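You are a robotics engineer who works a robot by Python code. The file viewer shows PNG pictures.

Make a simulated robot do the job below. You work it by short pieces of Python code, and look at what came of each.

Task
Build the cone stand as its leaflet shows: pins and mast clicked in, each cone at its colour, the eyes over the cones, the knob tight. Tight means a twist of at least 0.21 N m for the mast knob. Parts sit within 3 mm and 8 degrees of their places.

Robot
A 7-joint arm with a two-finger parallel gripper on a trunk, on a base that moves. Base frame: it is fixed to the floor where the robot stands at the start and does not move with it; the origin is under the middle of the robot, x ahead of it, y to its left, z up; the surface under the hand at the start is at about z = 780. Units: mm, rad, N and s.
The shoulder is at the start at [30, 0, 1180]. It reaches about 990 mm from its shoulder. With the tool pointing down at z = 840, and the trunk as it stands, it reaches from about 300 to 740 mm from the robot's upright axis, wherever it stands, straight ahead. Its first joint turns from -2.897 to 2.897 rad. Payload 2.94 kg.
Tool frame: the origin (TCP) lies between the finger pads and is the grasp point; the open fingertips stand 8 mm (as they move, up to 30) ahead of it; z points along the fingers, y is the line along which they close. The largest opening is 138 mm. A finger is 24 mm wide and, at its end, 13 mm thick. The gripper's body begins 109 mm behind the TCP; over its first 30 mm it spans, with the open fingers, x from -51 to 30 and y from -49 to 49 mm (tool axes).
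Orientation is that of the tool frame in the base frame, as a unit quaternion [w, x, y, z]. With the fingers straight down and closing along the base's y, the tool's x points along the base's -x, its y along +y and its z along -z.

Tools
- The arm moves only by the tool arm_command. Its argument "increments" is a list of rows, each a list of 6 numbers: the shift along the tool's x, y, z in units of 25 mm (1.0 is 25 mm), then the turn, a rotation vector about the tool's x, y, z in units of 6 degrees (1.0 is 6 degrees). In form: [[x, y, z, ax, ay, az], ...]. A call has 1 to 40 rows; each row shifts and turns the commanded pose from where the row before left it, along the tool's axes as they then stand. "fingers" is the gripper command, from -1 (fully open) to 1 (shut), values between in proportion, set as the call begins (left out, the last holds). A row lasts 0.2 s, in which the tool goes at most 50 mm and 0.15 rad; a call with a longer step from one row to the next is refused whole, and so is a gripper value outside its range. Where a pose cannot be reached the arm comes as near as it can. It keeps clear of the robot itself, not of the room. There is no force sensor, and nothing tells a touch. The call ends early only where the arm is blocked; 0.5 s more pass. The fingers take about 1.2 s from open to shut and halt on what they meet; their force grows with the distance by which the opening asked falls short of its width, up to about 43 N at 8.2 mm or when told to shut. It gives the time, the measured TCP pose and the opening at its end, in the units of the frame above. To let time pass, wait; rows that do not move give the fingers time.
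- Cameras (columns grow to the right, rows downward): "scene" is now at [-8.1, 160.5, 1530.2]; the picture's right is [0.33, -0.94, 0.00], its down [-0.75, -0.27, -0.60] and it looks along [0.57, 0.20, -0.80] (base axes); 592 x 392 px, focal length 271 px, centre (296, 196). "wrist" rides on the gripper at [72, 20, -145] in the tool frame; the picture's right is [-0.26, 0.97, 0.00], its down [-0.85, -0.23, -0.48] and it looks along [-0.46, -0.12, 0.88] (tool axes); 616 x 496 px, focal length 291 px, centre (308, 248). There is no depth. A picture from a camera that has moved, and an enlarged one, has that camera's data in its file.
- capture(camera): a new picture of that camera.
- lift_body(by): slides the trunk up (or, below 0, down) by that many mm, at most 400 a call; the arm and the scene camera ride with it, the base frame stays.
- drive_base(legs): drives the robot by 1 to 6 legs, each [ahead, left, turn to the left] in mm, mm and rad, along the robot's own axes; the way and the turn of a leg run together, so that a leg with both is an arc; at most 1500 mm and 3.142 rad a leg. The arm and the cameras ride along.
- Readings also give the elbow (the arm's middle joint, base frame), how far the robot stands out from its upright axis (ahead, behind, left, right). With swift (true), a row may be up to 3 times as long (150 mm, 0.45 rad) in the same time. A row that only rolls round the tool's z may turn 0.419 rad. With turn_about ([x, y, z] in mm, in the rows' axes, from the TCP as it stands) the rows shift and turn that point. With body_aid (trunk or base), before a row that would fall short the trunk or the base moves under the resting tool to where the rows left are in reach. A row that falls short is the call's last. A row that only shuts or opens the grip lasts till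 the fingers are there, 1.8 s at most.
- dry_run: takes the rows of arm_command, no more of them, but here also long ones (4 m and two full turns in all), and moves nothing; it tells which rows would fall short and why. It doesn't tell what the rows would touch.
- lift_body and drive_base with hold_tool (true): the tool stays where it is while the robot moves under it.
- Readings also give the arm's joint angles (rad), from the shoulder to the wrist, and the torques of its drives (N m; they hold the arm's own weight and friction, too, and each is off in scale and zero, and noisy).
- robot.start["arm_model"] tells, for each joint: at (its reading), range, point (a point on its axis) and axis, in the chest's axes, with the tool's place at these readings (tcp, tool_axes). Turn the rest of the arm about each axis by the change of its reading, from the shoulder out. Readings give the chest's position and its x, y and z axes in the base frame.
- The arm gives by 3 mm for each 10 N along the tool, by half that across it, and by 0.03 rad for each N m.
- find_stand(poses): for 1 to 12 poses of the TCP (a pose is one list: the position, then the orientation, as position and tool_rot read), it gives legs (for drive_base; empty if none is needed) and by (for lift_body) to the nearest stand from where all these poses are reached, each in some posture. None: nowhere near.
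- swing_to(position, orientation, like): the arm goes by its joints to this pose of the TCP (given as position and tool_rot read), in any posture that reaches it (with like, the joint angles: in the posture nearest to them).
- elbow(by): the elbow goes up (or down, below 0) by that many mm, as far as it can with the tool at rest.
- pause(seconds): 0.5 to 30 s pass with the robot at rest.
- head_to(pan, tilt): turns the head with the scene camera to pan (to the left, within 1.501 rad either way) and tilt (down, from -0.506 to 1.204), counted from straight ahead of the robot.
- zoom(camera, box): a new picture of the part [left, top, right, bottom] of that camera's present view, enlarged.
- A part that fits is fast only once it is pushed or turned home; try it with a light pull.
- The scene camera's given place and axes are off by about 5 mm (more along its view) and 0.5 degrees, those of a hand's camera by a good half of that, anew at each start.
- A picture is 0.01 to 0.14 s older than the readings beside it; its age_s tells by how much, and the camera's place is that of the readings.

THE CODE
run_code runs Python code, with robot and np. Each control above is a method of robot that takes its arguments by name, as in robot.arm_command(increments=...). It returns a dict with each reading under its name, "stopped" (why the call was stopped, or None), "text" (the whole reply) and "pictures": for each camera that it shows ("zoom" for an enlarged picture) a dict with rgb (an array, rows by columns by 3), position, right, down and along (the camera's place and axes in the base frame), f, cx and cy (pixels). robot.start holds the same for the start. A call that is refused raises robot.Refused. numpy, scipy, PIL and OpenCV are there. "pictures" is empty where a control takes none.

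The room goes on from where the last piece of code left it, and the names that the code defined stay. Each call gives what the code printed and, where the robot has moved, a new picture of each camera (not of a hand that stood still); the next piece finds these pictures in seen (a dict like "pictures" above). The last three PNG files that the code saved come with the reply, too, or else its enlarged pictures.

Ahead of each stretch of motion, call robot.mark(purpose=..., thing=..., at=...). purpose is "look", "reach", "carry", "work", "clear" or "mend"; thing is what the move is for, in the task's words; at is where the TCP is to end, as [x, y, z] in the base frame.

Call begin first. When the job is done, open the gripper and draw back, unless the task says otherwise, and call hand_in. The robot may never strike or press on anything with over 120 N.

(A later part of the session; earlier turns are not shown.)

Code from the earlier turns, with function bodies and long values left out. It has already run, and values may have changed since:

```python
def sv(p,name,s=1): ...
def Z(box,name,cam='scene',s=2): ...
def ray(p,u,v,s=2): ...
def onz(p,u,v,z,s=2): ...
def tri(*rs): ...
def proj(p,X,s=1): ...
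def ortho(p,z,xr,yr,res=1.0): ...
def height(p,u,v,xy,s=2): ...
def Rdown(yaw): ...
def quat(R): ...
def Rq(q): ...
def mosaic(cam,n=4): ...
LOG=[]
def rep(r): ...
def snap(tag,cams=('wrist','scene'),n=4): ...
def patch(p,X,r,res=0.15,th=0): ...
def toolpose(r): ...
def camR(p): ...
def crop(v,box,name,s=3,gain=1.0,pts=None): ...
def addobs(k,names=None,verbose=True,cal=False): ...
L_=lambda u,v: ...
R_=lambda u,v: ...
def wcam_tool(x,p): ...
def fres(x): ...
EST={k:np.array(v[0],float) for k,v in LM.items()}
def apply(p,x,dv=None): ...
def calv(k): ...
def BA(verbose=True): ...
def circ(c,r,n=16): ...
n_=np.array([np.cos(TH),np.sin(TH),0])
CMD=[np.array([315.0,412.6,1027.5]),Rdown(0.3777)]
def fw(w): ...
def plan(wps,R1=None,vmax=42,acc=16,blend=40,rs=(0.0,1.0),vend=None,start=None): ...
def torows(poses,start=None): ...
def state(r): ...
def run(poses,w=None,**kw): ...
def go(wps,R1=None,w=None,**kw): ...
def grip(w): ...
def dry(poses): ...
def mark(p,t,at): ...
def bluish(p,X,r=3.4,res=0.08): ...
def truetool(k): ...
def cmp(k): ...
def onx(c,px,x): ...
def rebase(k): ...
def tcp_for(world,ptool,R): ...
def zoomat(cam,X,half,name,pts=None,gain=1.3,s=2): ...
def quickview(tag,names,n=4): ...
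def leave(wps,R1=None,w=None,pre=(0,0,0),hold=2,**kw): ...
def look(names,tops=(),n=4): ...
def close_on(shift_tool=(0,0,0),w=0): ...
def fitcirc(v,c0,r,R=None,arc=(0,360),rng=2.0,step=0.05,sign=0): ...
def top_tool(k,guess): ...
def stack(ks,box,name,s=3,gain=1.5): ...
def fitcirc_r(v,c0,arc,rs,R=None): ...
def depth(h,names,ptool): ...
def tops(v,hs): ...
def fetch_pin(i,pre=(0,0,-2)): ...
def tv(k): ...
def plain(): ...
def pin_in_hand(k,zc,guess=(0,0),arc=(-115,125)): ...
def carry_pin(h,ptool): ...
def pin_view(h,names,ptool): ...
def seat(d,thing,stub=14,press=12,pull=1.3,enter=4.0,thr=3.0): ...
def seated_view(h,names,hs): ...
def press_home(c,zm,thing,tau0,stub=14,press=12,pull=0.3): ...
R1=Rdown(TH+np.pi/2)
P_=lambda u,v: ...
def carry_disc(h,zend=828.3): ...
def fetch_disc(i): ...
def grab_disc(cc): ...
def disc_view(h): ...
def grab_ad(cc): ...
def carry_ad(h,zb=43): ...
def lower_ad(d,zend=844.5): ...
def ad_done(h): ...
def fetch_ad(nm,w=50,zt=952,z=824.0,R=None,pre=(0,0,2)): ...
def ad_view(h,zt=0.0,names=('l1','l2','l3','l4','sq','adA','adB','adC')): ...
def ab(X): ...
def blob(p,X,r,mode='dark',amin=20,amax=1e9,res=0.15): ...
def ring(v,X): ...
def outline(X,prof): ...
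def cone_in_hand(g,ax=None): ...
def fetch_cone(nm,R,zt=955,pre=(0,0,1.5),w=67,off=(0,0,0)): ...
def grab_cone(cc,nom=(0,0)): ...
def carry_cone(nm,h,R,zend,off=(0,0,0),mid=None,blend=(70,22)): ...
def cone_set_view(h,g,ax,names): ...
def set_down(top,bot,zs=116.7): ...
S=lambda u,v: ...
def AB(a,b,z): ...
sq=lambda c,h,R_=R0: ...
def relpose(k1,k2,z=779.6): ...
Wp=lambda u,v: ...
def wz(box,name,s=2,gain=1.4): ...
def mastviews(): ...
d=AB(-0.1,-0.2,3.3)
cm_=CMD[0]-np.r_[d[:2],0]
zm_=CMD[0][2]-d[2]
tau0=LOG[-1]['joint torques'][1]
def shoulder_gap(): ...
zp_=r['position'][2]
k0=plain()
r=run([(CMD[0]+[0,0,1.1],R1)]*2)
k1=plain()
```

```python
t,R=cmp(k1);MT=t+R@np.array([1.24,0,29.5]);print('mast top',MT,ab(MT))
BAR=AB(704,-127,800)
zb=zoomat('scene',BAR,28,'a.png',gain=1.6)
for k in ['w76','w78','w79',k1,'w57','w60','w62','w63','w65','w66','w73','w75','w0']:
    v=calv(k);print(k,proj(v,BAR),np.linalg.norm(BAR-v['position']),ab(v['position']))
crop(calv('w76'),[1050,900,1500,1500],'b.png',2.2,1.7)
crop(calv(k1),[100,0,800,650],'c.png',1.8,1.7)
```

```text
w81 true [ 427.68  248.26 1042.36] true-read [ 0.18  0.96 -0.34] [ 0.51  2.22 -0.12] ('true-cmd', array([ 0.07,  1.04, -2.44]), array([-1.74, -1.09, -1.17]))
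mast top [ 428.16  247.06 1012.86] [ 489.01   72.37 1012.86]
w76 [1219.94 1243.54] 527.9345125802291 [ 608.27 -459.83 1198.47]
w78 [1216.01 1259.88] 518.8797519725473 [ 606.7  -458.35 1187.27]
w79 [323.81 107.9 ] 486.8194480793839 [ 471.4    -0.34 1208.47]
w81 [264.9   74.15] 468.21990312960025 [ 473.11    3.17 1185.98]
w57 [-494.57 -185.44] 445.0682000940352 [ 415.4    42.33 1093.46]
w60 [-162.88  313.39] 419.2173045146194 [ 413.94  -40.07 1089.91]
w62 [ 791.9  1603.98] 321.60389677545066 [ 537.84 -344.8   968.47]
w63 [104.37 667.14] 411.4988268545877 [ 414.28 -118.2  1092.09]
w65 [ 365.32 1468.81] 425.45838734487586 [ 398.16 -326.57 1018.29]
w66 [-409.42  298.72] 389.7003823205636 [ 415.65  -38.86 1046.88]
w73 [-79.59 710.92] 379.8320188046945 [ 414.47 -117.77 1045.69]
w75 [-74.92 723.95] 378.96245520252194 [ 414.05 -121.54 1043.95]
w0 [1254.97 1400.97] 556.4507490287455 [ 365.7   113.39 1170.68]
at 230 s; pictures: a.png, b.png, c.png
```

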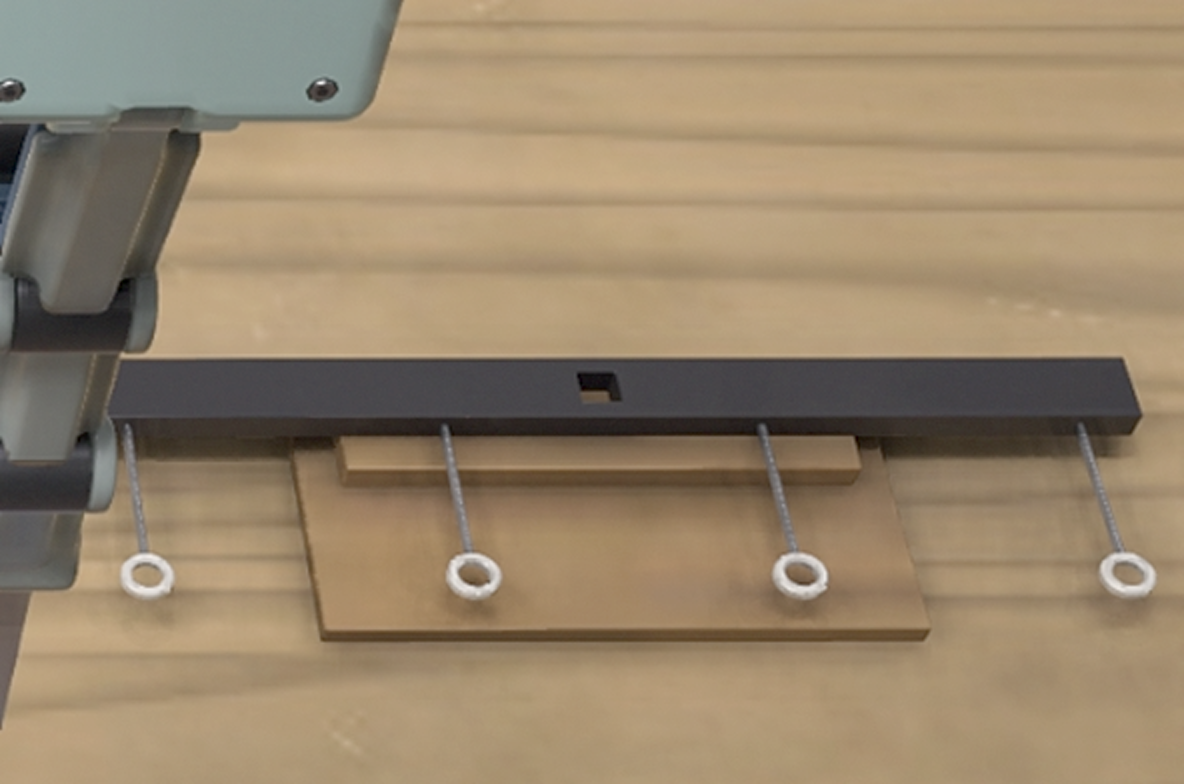

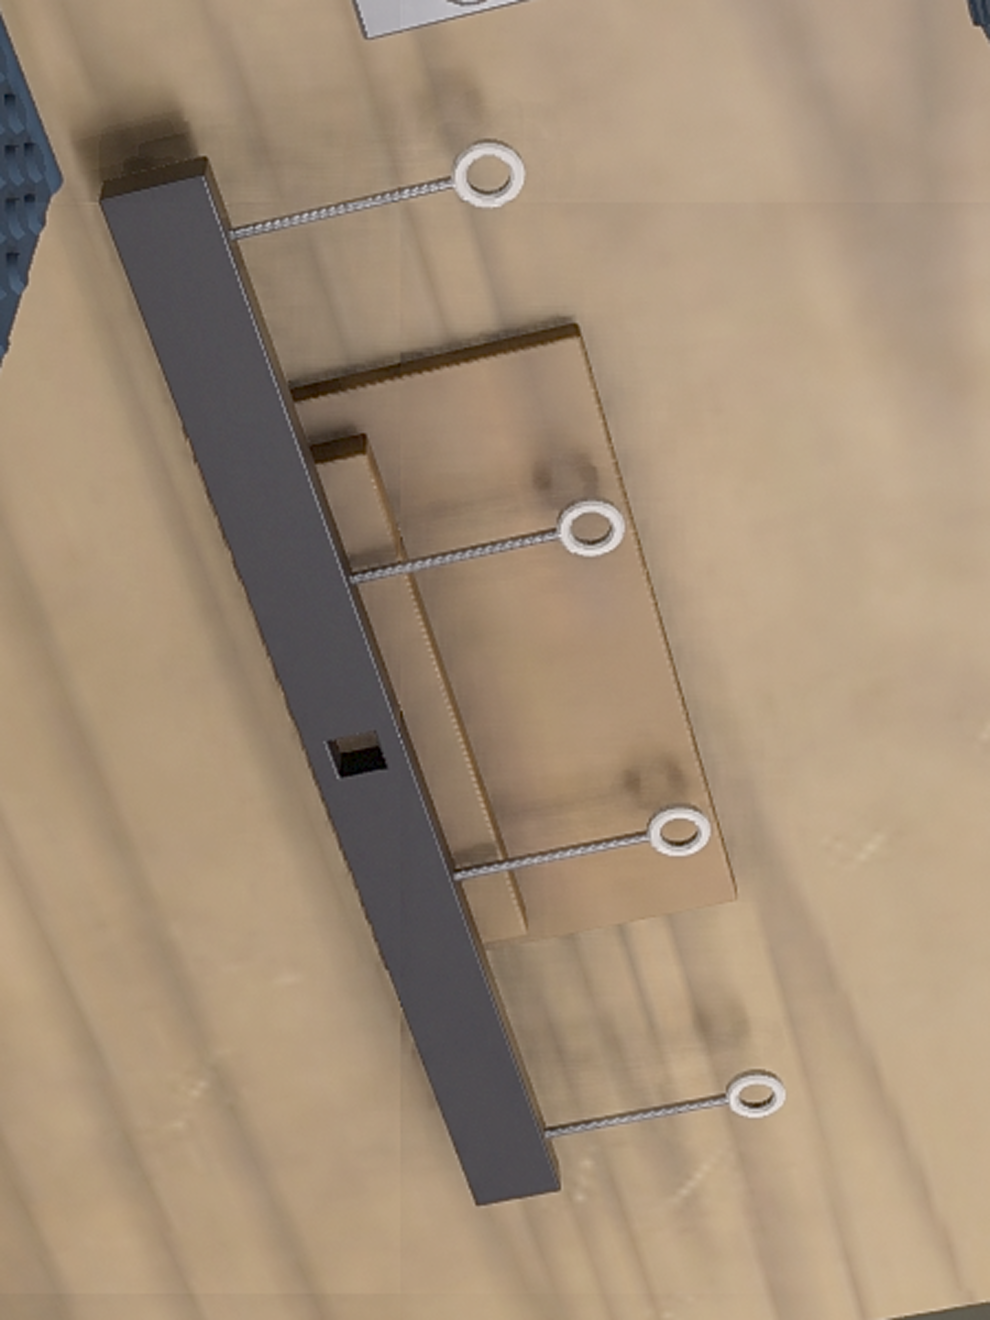

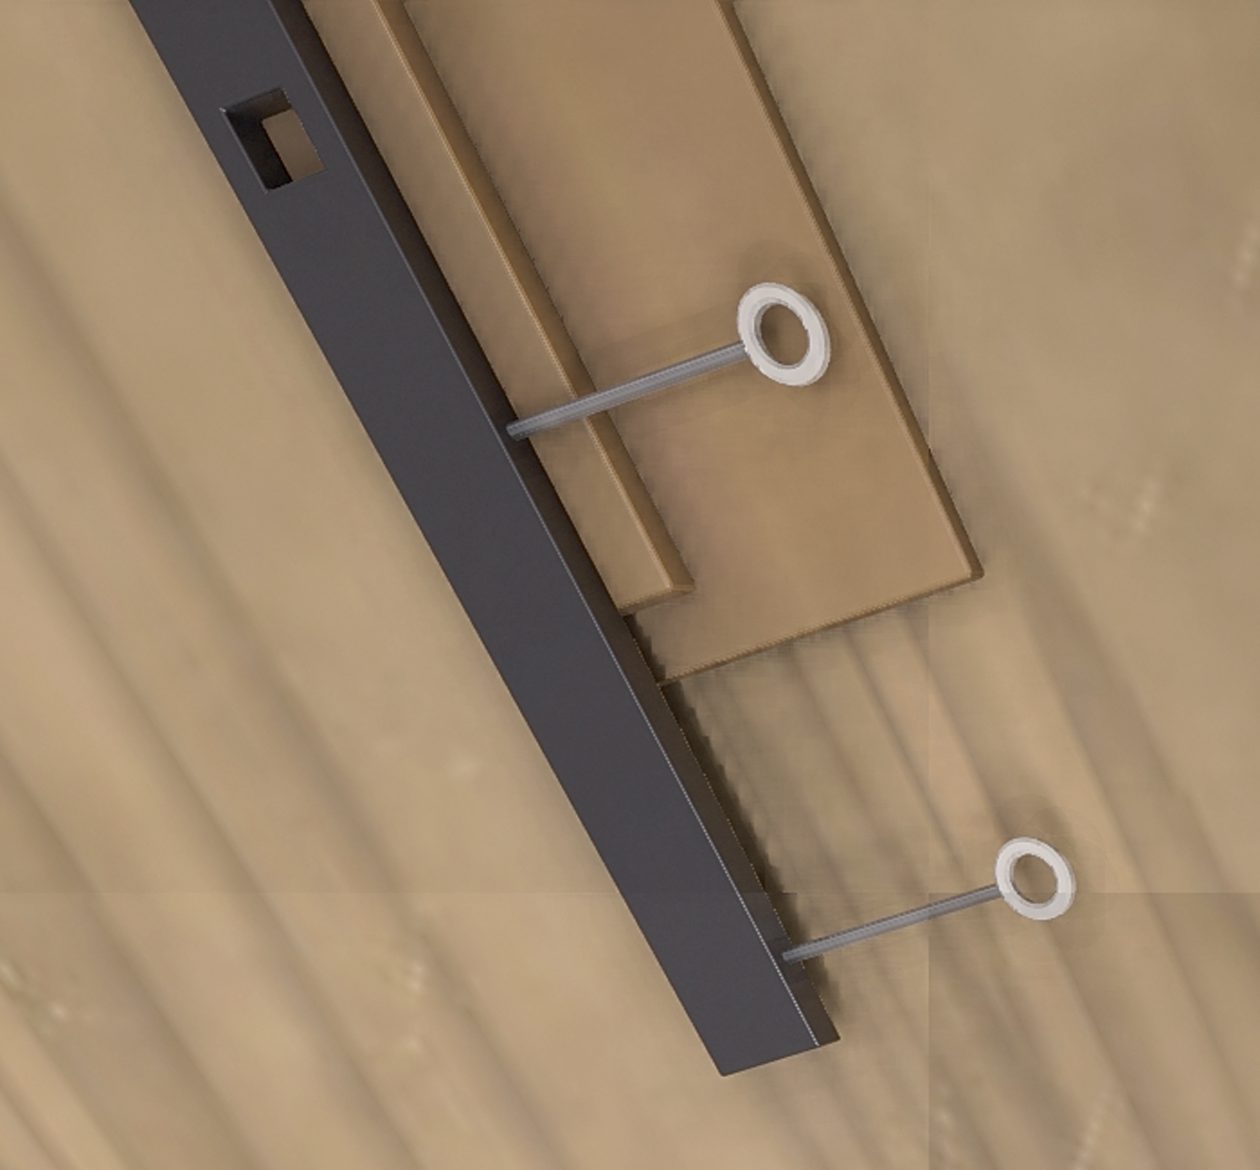

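```python
v76=calv('w76');v81=calv(k1)
A_=lambda u,v:ray(v76,1050+u/2.2,900+v/2.2,1);B_=lambda u,v:ray(v81,100+u/1.8,v/1.8,1);C_=lambda u,v:ray(zb,u,v)
T={'hole +a-b':[A_(325,741),B_(220,109),C_(613,373)],'hole -a-b':[A_(376,731),B_(285,88),C_(622,402)],'hole -a+b':[A_(388,768),B_(324,171),C_(583,402)],'hole +a+b':[A_(338,779),B_(268,193),C_(577,373)],
'end+ far':[A_(477,1205),B_(722,1076)],'end+ near':[A_(557,1192),B_(818,1046)],'end- far':[A_(102,200),C_(1122,358)],'end- near':[A_(203,176),C_(1142,414)],
'eye2':[A_(679,831),B_(784,333),C_(474,576)],'eye1':[A_(756,1094),B_(1035,879),C_(148,576)],'eye3':[A_(591,528),C_(800,576)],'eye4':[A_(489,174),C_(1127,575)],
'rail top':[A_(524,934),B_(673,590),C_(345,471)],'board top':[A_(736,899),B_(975,576),C_(321,631)]}
for n,rs in T.items():
    X,e=tri(*rs);print(n,ab(X),e)
Xe=tri(*T['end+ near'])[0];print('bar bottom',height(v81,100+840/1.8,1039/1.8,Xe,1))
Xe=tri(*T['end- near'])[0];print('bar bottom',height(zb,1132,433,Xe),height(v76,1050+205/2.2,900+157/2.2,Xe,1))
crop(calv('w62'),[400,1100,1400,1800],'a.png',1.2,1.7)
```

```text
hole +a-b [ 712.71 -132.94  799.64] [0.17, 0.64, 0.52]
hole -a-b [ 702.11 -132.86  799.99] [0.27, 0.86, 0.77]
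hole -a+b [ 702.41 -123.    800.06] [0.35, 1.03, 0.83]
hole +a+b [ 712.53 -123.08  799.91] [0.15, 0.99, 1.08]
end+ far [717.34   7.26 799.37] [0.59, 0.59]
end+ near [698.44   7.31 799.57] [0.21, 0.21]
end- far [ 716.31 -263.1   800.63] [0.01, 0.01]
end- near [ 697.48 -263.19  800.87] [0.07, 0.07]
eye2 [649.29 -88.02 796.55] [0.07, 0.7, 0.66]
eye1 [649.31  -8.01 796.61] [0.39, 0.94, 0.67]
eye3 [ 649.06 -168.35  796.91] [0.25, 0.25]
eye4 [ 649.05 -248.42  797.06] [0.18, 0.18]
rail top [688.13 -63.06 790.85] [0.14, 0.68, 0.8]
board top [642.92 -52.75 782.7 ] [0.16, 0.44, 0.34]
bar bottom (array([646.81, 263.64, 792.34]), np.float64(0.1052236273392121))
bar bottom (array([745.33,  11.38, 793.68]), np.float64(0.26785032813960635)) (array([745.55,  11.63, 793.85]), np.float64(0.15917185593477678))
at 230 s; pictures: a.png
```

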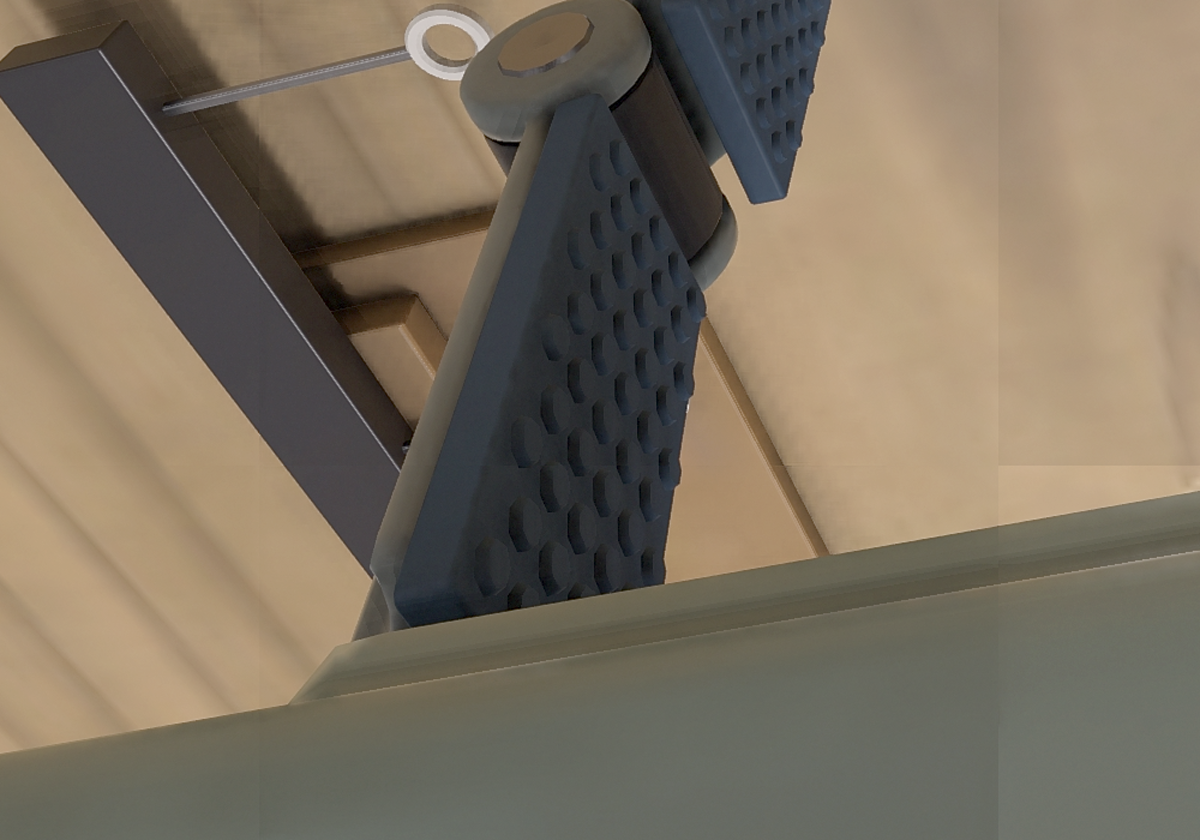

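```python
BAR=AB(707.4,-128,800)
tgt=np.r_[BAR[:2],824.5]
mark('reach','eye bar',tgt)
c0=CMD[0].copy()
wps=[np.r_[c0[:2],1082],AB(565,2,1078),np.r_[tgt[:2],890],tgt]
s0_=c0+[0,0,-1.0]
ps=[(s0_,R1)]*2+plan(wps,R1,blend=[16,50,40],vend=10,start=(s0_,R1))
for p,_ in ps: print(np.round(ab(p)),end=' ')
dry(ps)
r=run(ps,w=34)
k=plain();t,R=cmp(k);v=calv(k);c=tv(k)
crop(c,[1000,600,1560,1150],'a.png',2.2,1.7,proj(v,sq(BAR,5)))
zs=zoomat('scene',MT,14,'b.png',np.r_[sq(MT,11),[MT+[0,0,17.5]]])
zb=zoomat('scene',BAR,12,'c.png',sq(BAR,5),gain=1.6)
```

```text
[ 489.   73. 1044.] [ 489.   73. 1044.] [ 489.   73. 1053.] [ 490.   71. 1076.] [ 518.   46. 1080.] [ 546.   19. 1077.] [ 573.   -5. 1063.] [ 595.  -26. 1038.] [ 616.  -44. 1011.] [636. -63. 984.] [657. -82. 956.] [ 678. -101.  929.] [ 697. -119.  900.] [ 706. -127.  869.] [ 707. -128.  845.] [ 707. -128.  830.] [ 707. -128.  824.] 17 every row is in reach
t 234.7 pos [704.1 139.2 824.3] err [-0.82 -1.8  -0.2 ] rot err mrad [-2.78 -0.53 -1.05] grip 34.0 stop None
   q [0.532, 1.194, 0.478, 1.148, -0.569, 0.923, -1.546] tau [1.06, -24.95, 3.66, -5.52, -0.07, -0.16, 0.0] chest [52.6, 68.3, 1180.2]
w82 true [704.76 140.11 823.6 ] true-read [ 0.66  0.91 -0.7 ] [0.11 1.23 2.04] ('true-cmd', array([-0.16, -0.89, -0.9 ]), array([-2.67,  0.7 ,  1.  ]))
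at 235 s; pictures: scene, wrist, a.png, b.png, c.png
```

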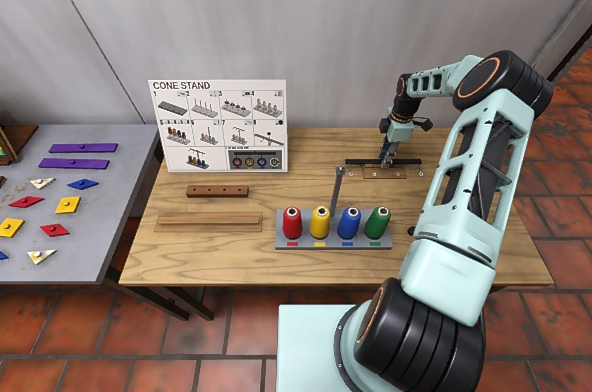

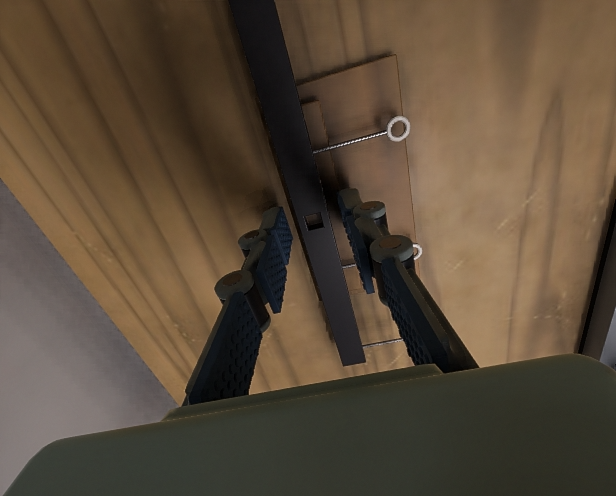

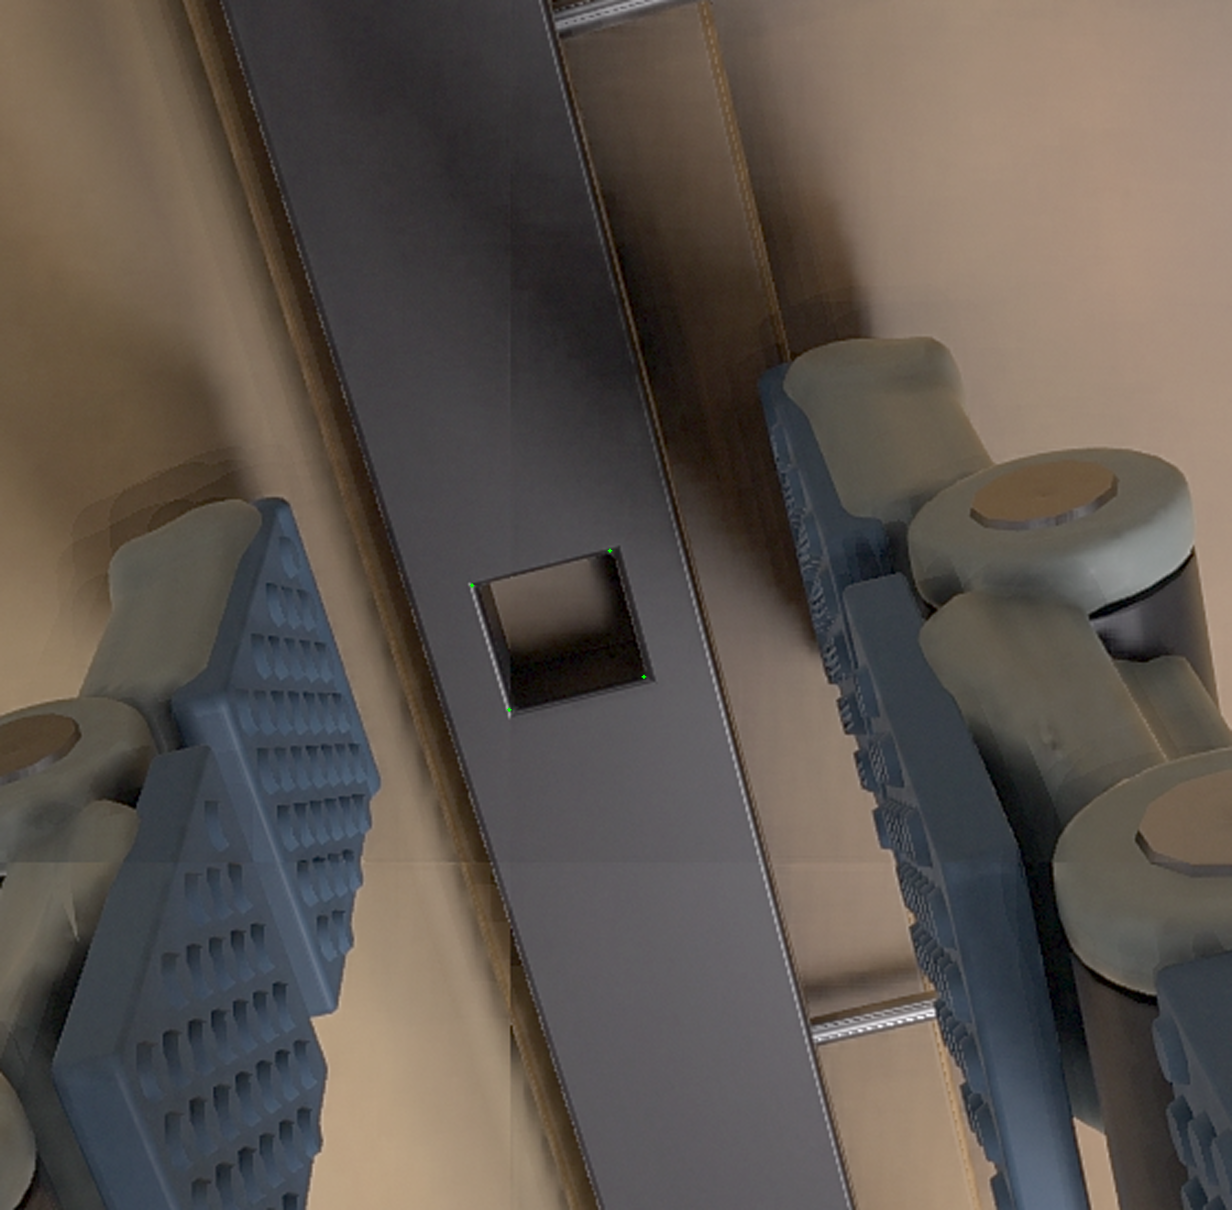

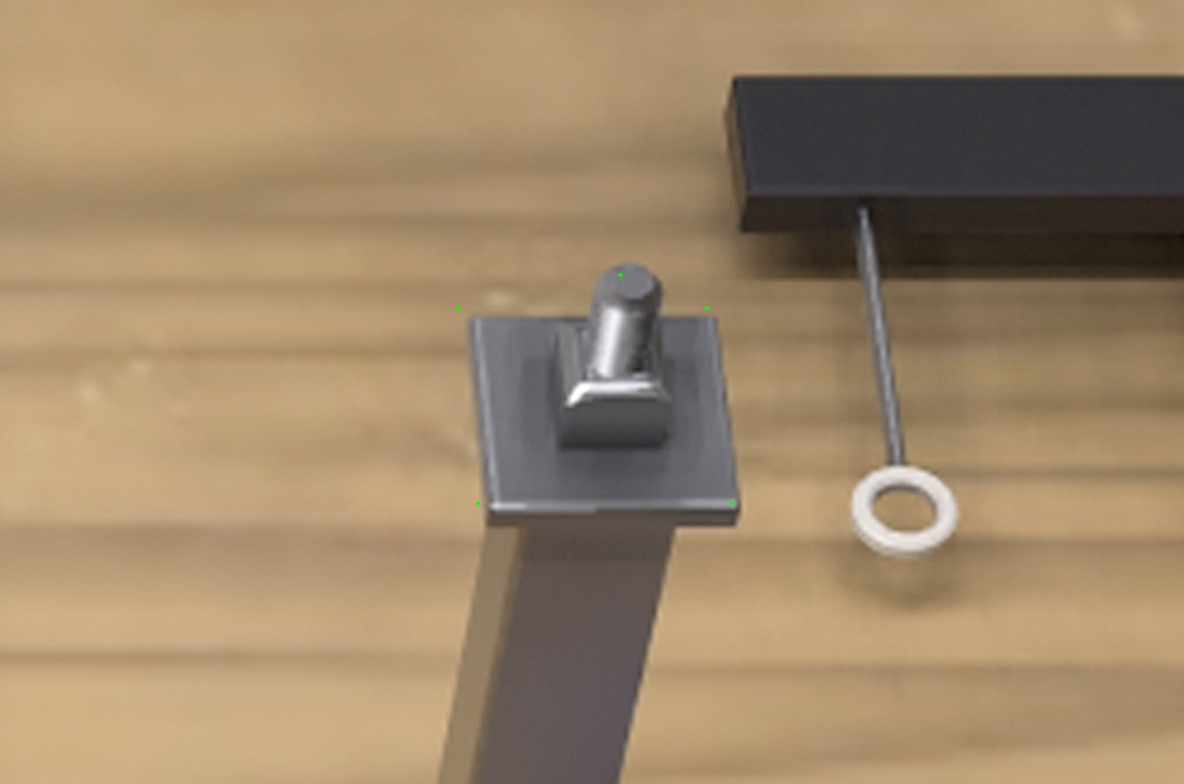

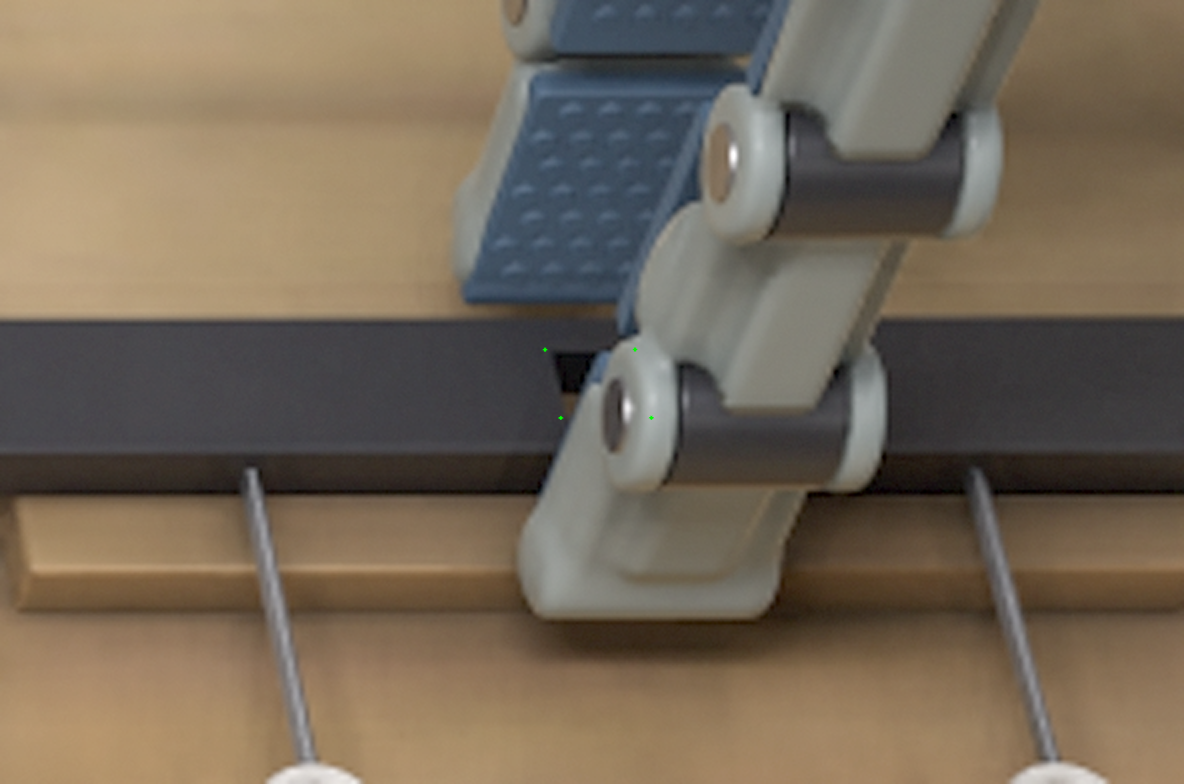

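```python
Wp=lambda u,v:(1000+u/2.2,600+v/2.2)
hole=[(470,585),(620,546),(655,680),(509,717)]
crop(c,[1330,1380,1510,1500],'a.png',6,1.7);crop(c,[1520,440,1680,590],'b.png',6,1.7)
for zt in (22,23,24,25):
    P=np.array([onz(c,*Wp(*p),zt,1) for p in hole]);print(zt,P.mean(0),np.linalg.norm(P-np.roll(P,1,0),axis=1))
    print('   edges',[onz(c,*Wp(*p),zt,1)[:2] for p in [(222,5),(601,1200),(551,5),(852,1200)]])
for p in [(470,318),(716,317),(739,507),(489,508)]: print(ab(onz(zs,*p,MT[2])))
print(ab(onz(zs,631,283,MT[2]+17.5)))
```

```text
22 [-0.32 -0.08 22.  ] [10.53 10.79 10.52 10.77]
   edges [array([46.45, -9.86]), array([-48.61,  -9.6 ]), array([41.08,  9.93]), array([-53.82,   9.68])]
23 [-0.75 -0.17 23.  ] [10.6  10.85 10.58 10.84]
   edges [array([ 46.3 , -10.01]), array([-49.33,  -9.75]), array([40.9,  9.9]), array([-54.57,   9.65])]
24 [-1.18 -0.27 24.  ] [10.66 10.92 10.65 10.9 ]
   edges [array([ 46.15, -10.17]), array([-50.06,  -9.9 ]), array([40.72,  9.86]), array([-55.33,   9.61])]
25 [-1.61 -0.36 25.  ] [10.72 10.98 10.71 10.97]
   edges [array([ 46.  , -10.32]), array([-50.78, -10.06]), array([40.54,  9.83]), array([-56.08,   9.57])]
[ 498.88   82.4  1012.86]
[ 498.96   60.69 1012.86]
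[ 477.58   60.79 1012.86]
[ 477.5    82.47 1012.86]
[ 488.09   71.55 1030.36]
at 235 s; pictures: a.png, b.png
```

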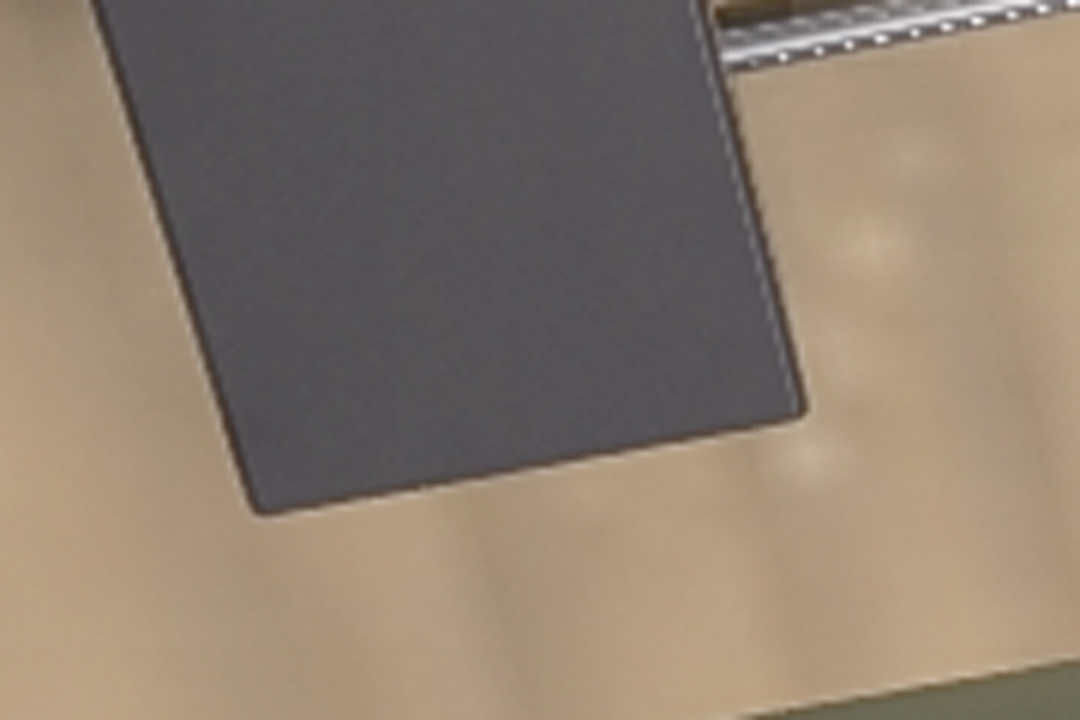

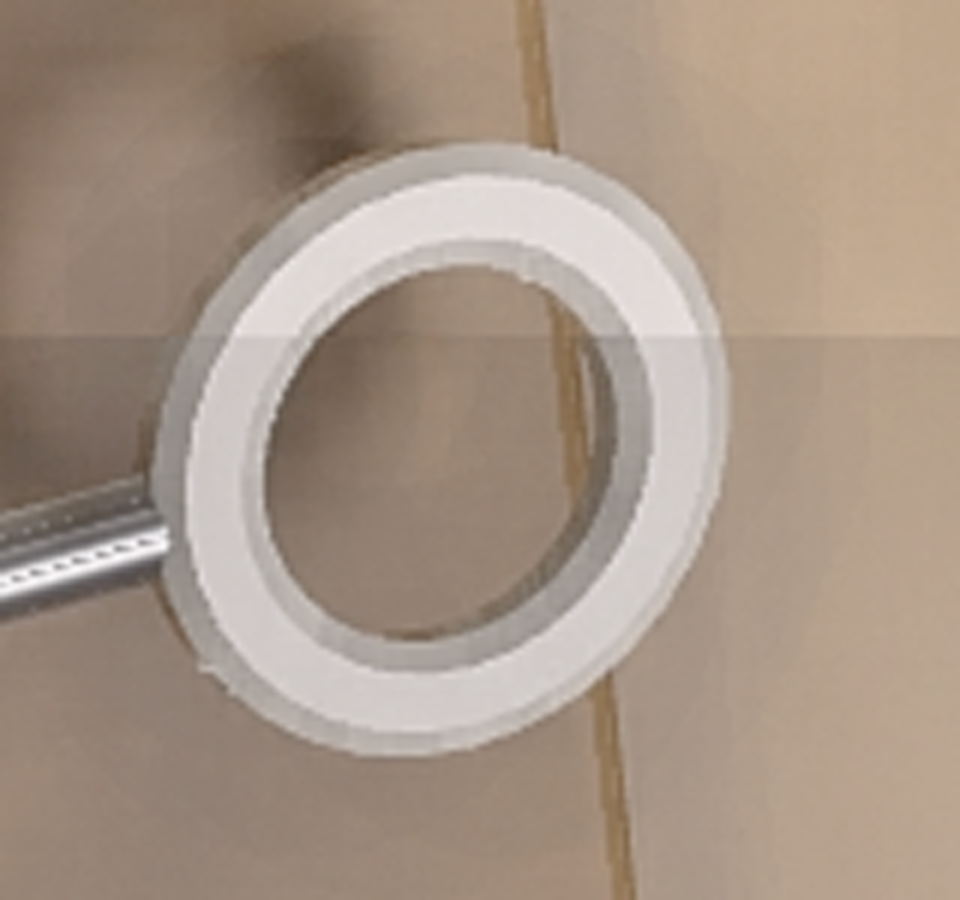

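```python
for zt in (22,23,24,25):
    P=np.array([onz(c,*Wp(*p),zt,1) for p in hole]).mean(0)
    e1=onz(c,1330+255/6,1380+517/6,zt,1);e2=onz(c,1330+808/6,1380+414/6,zt,1)
    ey=onz(c,1520+441/6,440+449/6,zt+4,1)
    print(zt,P,'end',(e1+e2)/2-P,np.linalg.norm(e1-e2),'eye',ey-P)
print('BAR in tool by readings',R.T@(BAR-t))
```

```text
22 [-0.32 -0.08 22.  ] end [-133.78   -0.02    0.  ] 19.50889754728152 eye [39.55 57.66  4.  ]
23 [-0.75 -0.17 23.  ] end [-134.59   -0.02   -0.  ] 19.626792058964675 eye [39.79 58.    4.  ]
24 [-1.18 -0.27 24.  ] end [-135.39   -0.02    0.  ] 19.744686570647836 eye [40.03 58.35  4.  ]
25 [-1.61 -0.36 25.  ] end [-136.2    -0.02    0.  ] 19.86258108233099 eye [40.28 58.69  4.  ]
BAR in tool by readings [-0.82 -0.52 23.6 ]
at 235 s; pictures: none, as the robot has not moved
```

```python
r=close_on((-0.6,-0.1,0.6),0)
k=plain();c=tv(k);crop(c,[1000,600,1560,1150],'c.png',2.2,1.7)
MT=AB(488.3,71.6,1013.0)
if 15<r['grip_width']<22:
    tgt=np.r_[MT[:2],1065.5]+R1@np.array([0.4,0.1,0])
    mark('carry','eye bar',tgt-[0,0,21.5])
    c0=CMD[0].copy()
    ps=plan([c0+[0,0,50],AB(610,-40,1082),np.r_[tgt[:2],1082],tgt],R1,blend=[25,40,14],vend=7,acc=12)
    for p,_ in ps: print(np.round(ab(p)),end=' ')
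    r=run(ps)
    k=plain();t,R=cmp(k);v=calv(k);c=tv(k)
    crop(c,[1000,600,1560,1150],'a.png',2.2,1.7)
    zs=zoomat('scene',MT+[0,0,10],14,'b.png',np.r_[sq(MT,11),[MT+[0,0,17.5]]],gain=1.6)
```

```text
t 236.0 pos [704.5 141.  824.4] err [-0.3 -0.6  0.5] rot err mrad [-2.78 -0.53 -1.05] grip 20.0 stop None
   q [0.532, 1.194, 0.478, 1.15, -0.567, 0.923, -1.545] tau [0.56, -24.68, 3.7, -5.9, -0.12, -0.14, 0.03] chest [52.6, 68.4, 1180.2]
[ 708. -127.  831.] [ 707. -127.  849.] [ 704. -124.  879.] [ 689. -111.  914.] [673. -96. 948.] [657. -82. 982.] [ 641.  -67. 1017.] [ 625.  -53. 1051.] [ 602.  -33. 1077.] [ 573.   -6. 1082.] [ 545.   20. 1082.] [ 522.   41. 1082.] [ 504.   57. 1082.] [ 491.   68. 1079.] [ 488.   71. 1070.] [ 488.   71. 1066.] t 239.8 pos [ 425.8  244.8 1065.6] err [-2.04 -0.88  0.1 ] rot err mrad [-2.78 -0.53 -1.05] grip 20.0 stop None
   q [0.641, 0.216, 0.784, 2.093, -0.195, 0.904, -1.316] tau [0.9, -10.44, 1.55, -6.69, -0.03, -0.17, -0.01] chest [52.6, 68.4, 1179.8]
w84 true [ 427.21  245.09 1063.61] true-read [ 1.41  0.29 -1.99] [ 0.47 -1.22 -0.6 ] ('true-cmd', array([-0.63, -0.59, -1.89]), array([-2.31, -1.75, -1.65]))
at 240 s; pictures: scene, wrist, c.png, a.png, b.png
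```

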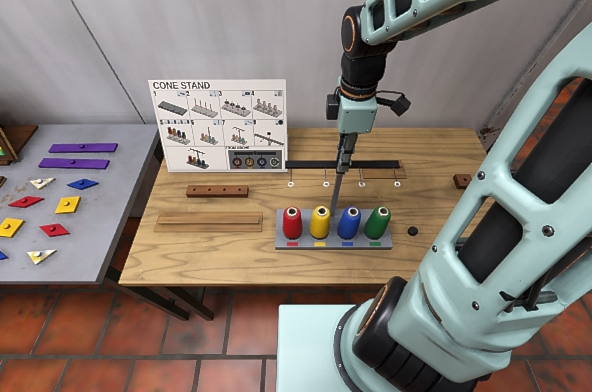

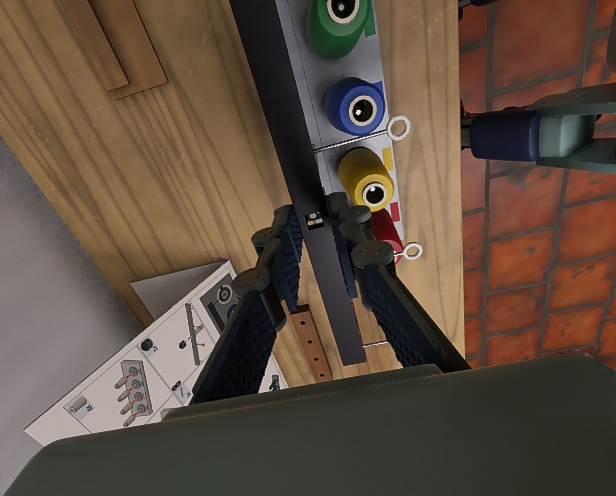

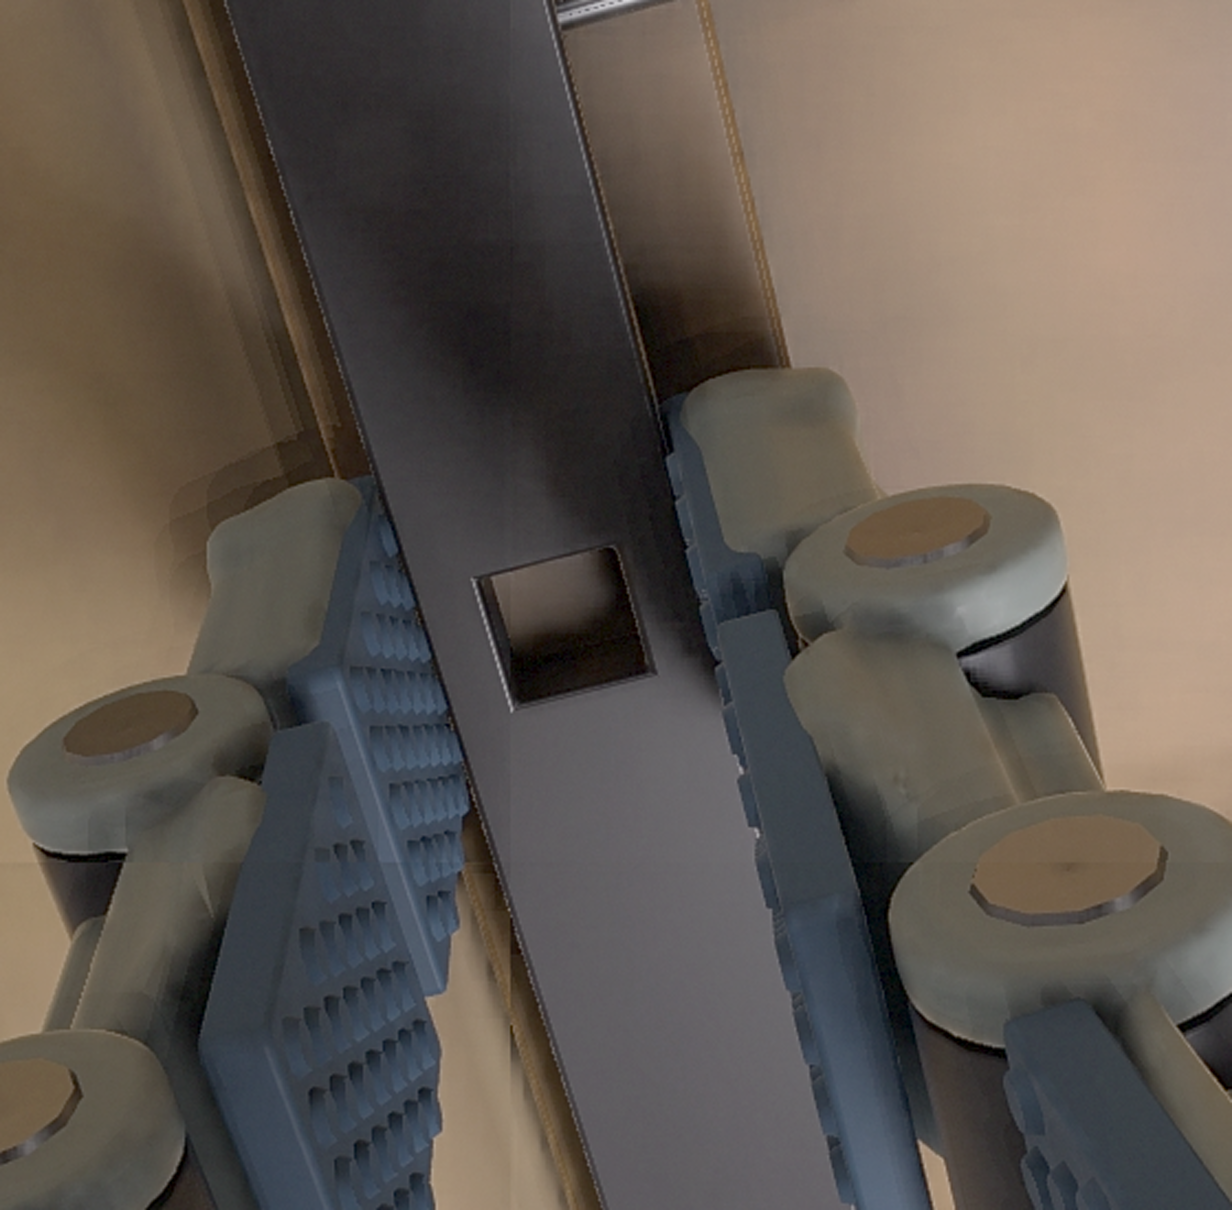

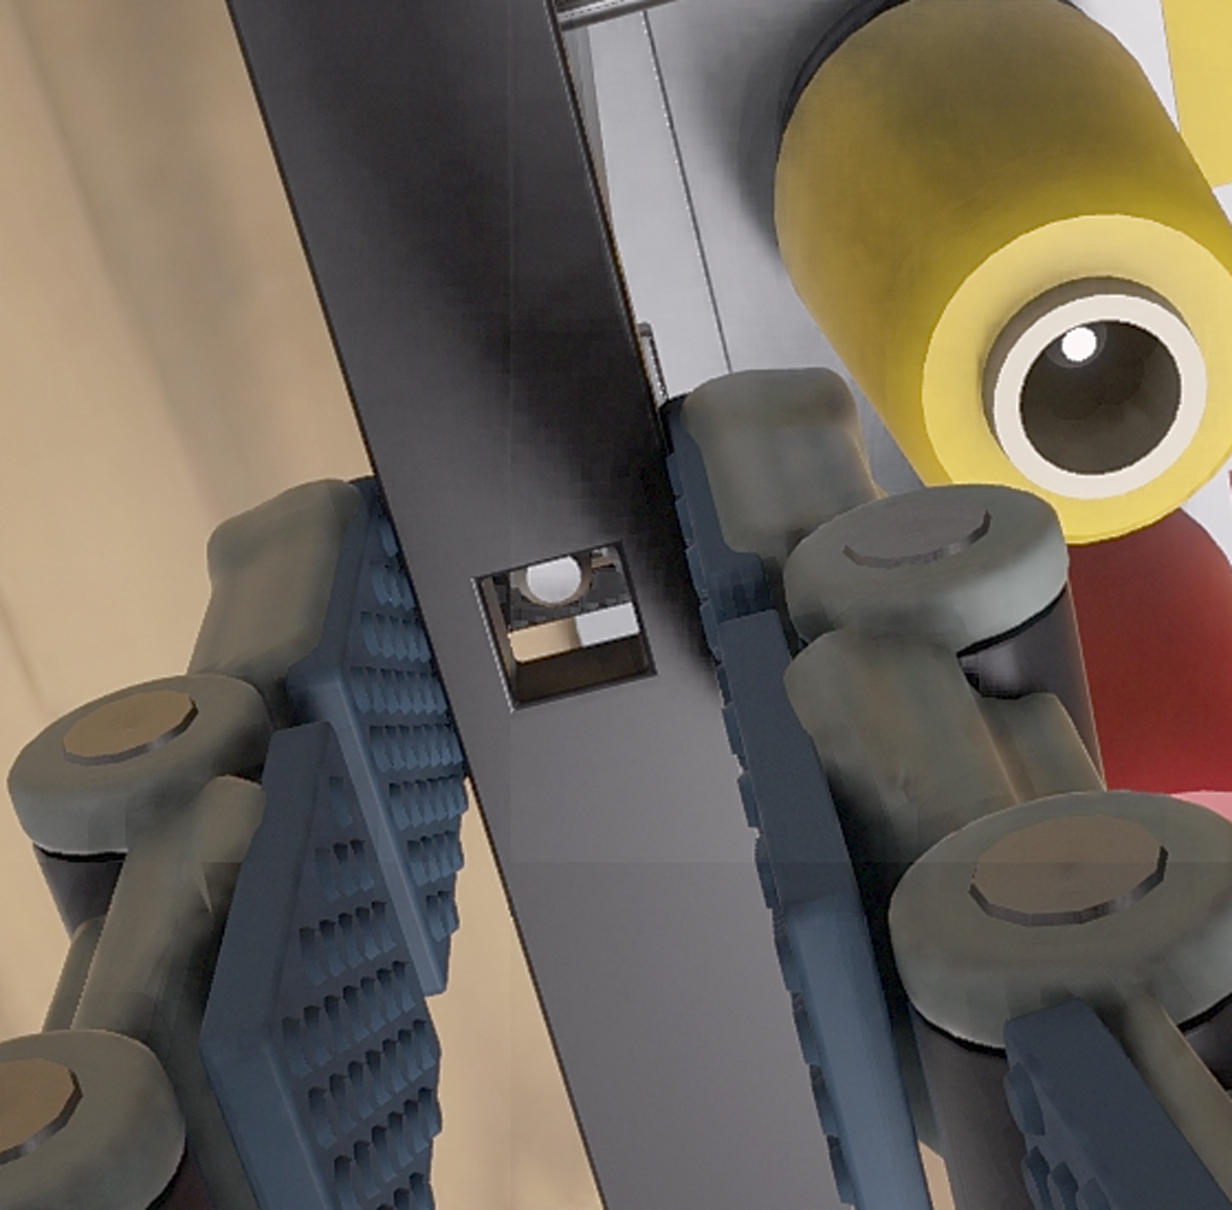

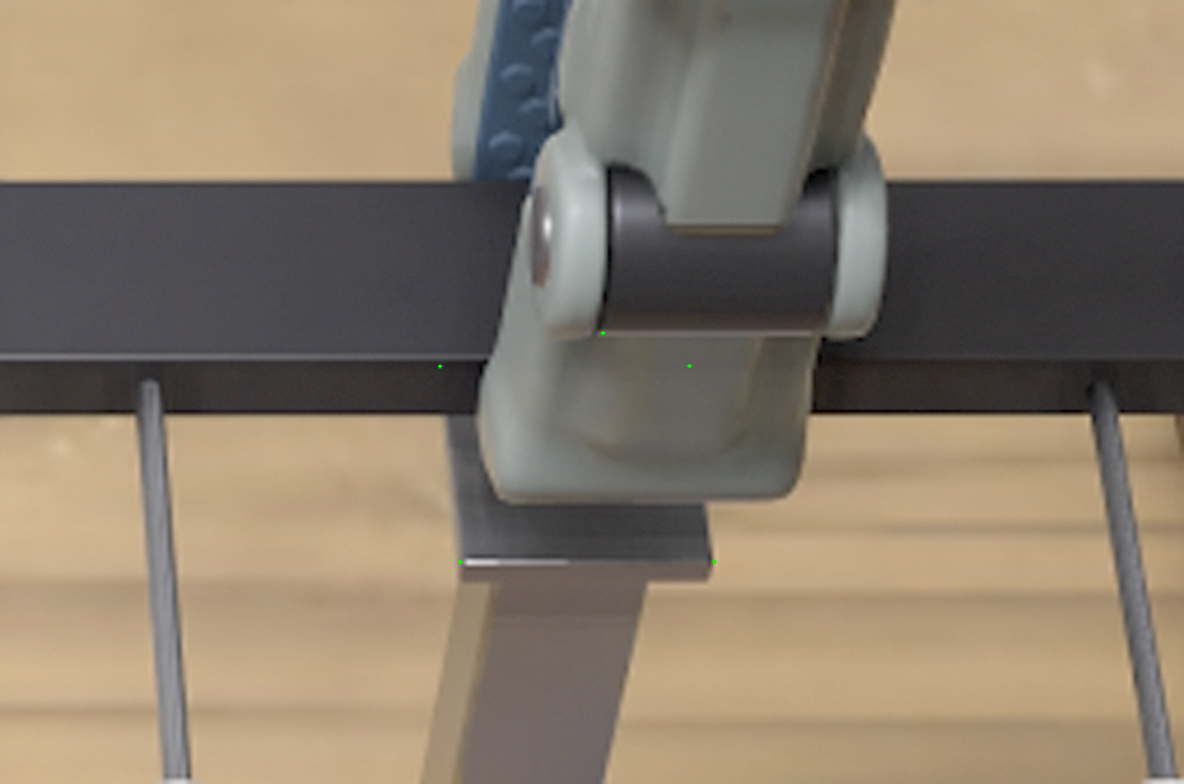

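```python
hole=[(471,579),(622,540),(657,675),(511,712)]
HB=np.array([onz(c,*Wp(*p),23.4,1) for p in hole]).mean(0);print('hole',HB)
for zf in (50,51,52,53):
    st=onz(c,*Wp(553,577),zf-17.5,1);fe=onz(c,*Wp(570,616),zf,1);fc=onz(c,*Wp(652,333),zf,1)
    print(zf,'stud-hole',st-HB,'flange edge',fe[0]+11-HB[0],'corner',fc[:2]-11-HB[:2])
print('flange near edge',ab(onz(zs,462,562,1013)),ab(onz(zs,712,562,1013)))
for zb_ in (1032,1033,1034,1035):
    print(zb_,'bar bottom near',ab(onz(zs,300,412,zb_))[0],'top near',ab(onz(zs,300,357,zb_+8))[0],'top far',ab(onz(zs,300,181,zb_+8))[0],'wires',0.5*(ab(onz(zs,148,384,zb_+4))+ab(onz(zs,1101,384,zb_+4))))
```

```text
hole [-0.54  0.02 23.4 ]
50 stud-hole [ 0.27 -0.71  9.1 ] flange edge 0.5141783386894723 corner [-0.14 -0.76]
51 stud-hole [-0.13 -0.8  10.1 ] flange edge 0.09117784399408535 corner [-0.45 -0.79]
52 stud-hole [-0.54 -0.89 11.1 ] flange edge -0.33182265070130157 corner [-0.77 -0.82]
53 stud-hole [-0.94 -0.99 12.1 ] flange edge -0.7548231453966885 corner [-1.08 -0.85]
flange near edge [ 477.29   82.46 1013.  ] [ 477.26   60.82 1013.  ]
1032 bar bottom near 478.3563112471032 top near 477.67592648125077 top far 497.15450542709766 wires [ 478.05   71.5  1036.  ]
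1033 bar bottom near 477.5270682534464 top near 476.834528453975 top far 496.2733391243011 wires [ 477.21   71.71 1037.  ]
1034 bar bottom near 476.69782525978957 top near 475.9931304266994 top far 495.3921728215045 wires [ 476.38   71.93 1038.  ]
1035 bar bottom near 475.8685822661328 top near 475.15173239942374 top far 494.5110065187079 wires [ 475.54   72.14 1039.  ]
at 240 s; pictures: none, as the robot has not moved
```

```python
c0=CMD[0].copy();d=AB(0.55,0.1,0);tau0=LOG[-1]['joint torques'][1];tau4=LOG[-1]['joint torques'][3]
mark('carry','eye bar',c0+d-[0,0,20])
r=run([(c0+d*f-[0,0,z],R1) for f,z in [(0.8,2),(1,7),(1,11.5),(1,15),(1,18.5),(1,21),(1,22.5)]]);print('dtau',r['joint torques'][1]-tau0,r['joint torques'][3]-tau4)
k=plain();t,R=cmp(k);v=calv(k);c=tv(k)
crop(c,[1100,720,1420,1020],'a.png',4,1.7)
zs=zoomat('scene',MT+[0,0,10],14,'b.png',np.r_[sq(MT,11),[MT+[0,0,17.5]]],gain=1.6)
```

```text
t 241.3 pos [ 428.   245.6 1046. ] err [-0.32 -0.37  3.  ] rot err mrad [-2.78 -0.53 -1.05] grip 20.0 stop None
   q [0.614, 0.258, 0.764, 2.112, -0.239, 0.855, -1.278] tau [0.0, -8.2, 1.02, -5.58, -0.2, -0.2, 0.09] chest [52.2, 68.2, 1180.0]
dtau 2.24 1.1100000000000003
w85 true [ 428.74  245.32 1043.53] true-read [ 0.74 -0.28 -2.47] [-1.98 -1.21  0.35] ('true-cmd', array([ 0.42, -0.65,  0.53]), array([-4.76, -1.74, -0.7 ]))
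at 241 s; pictures: scene, wrist, a.png, b.png
```

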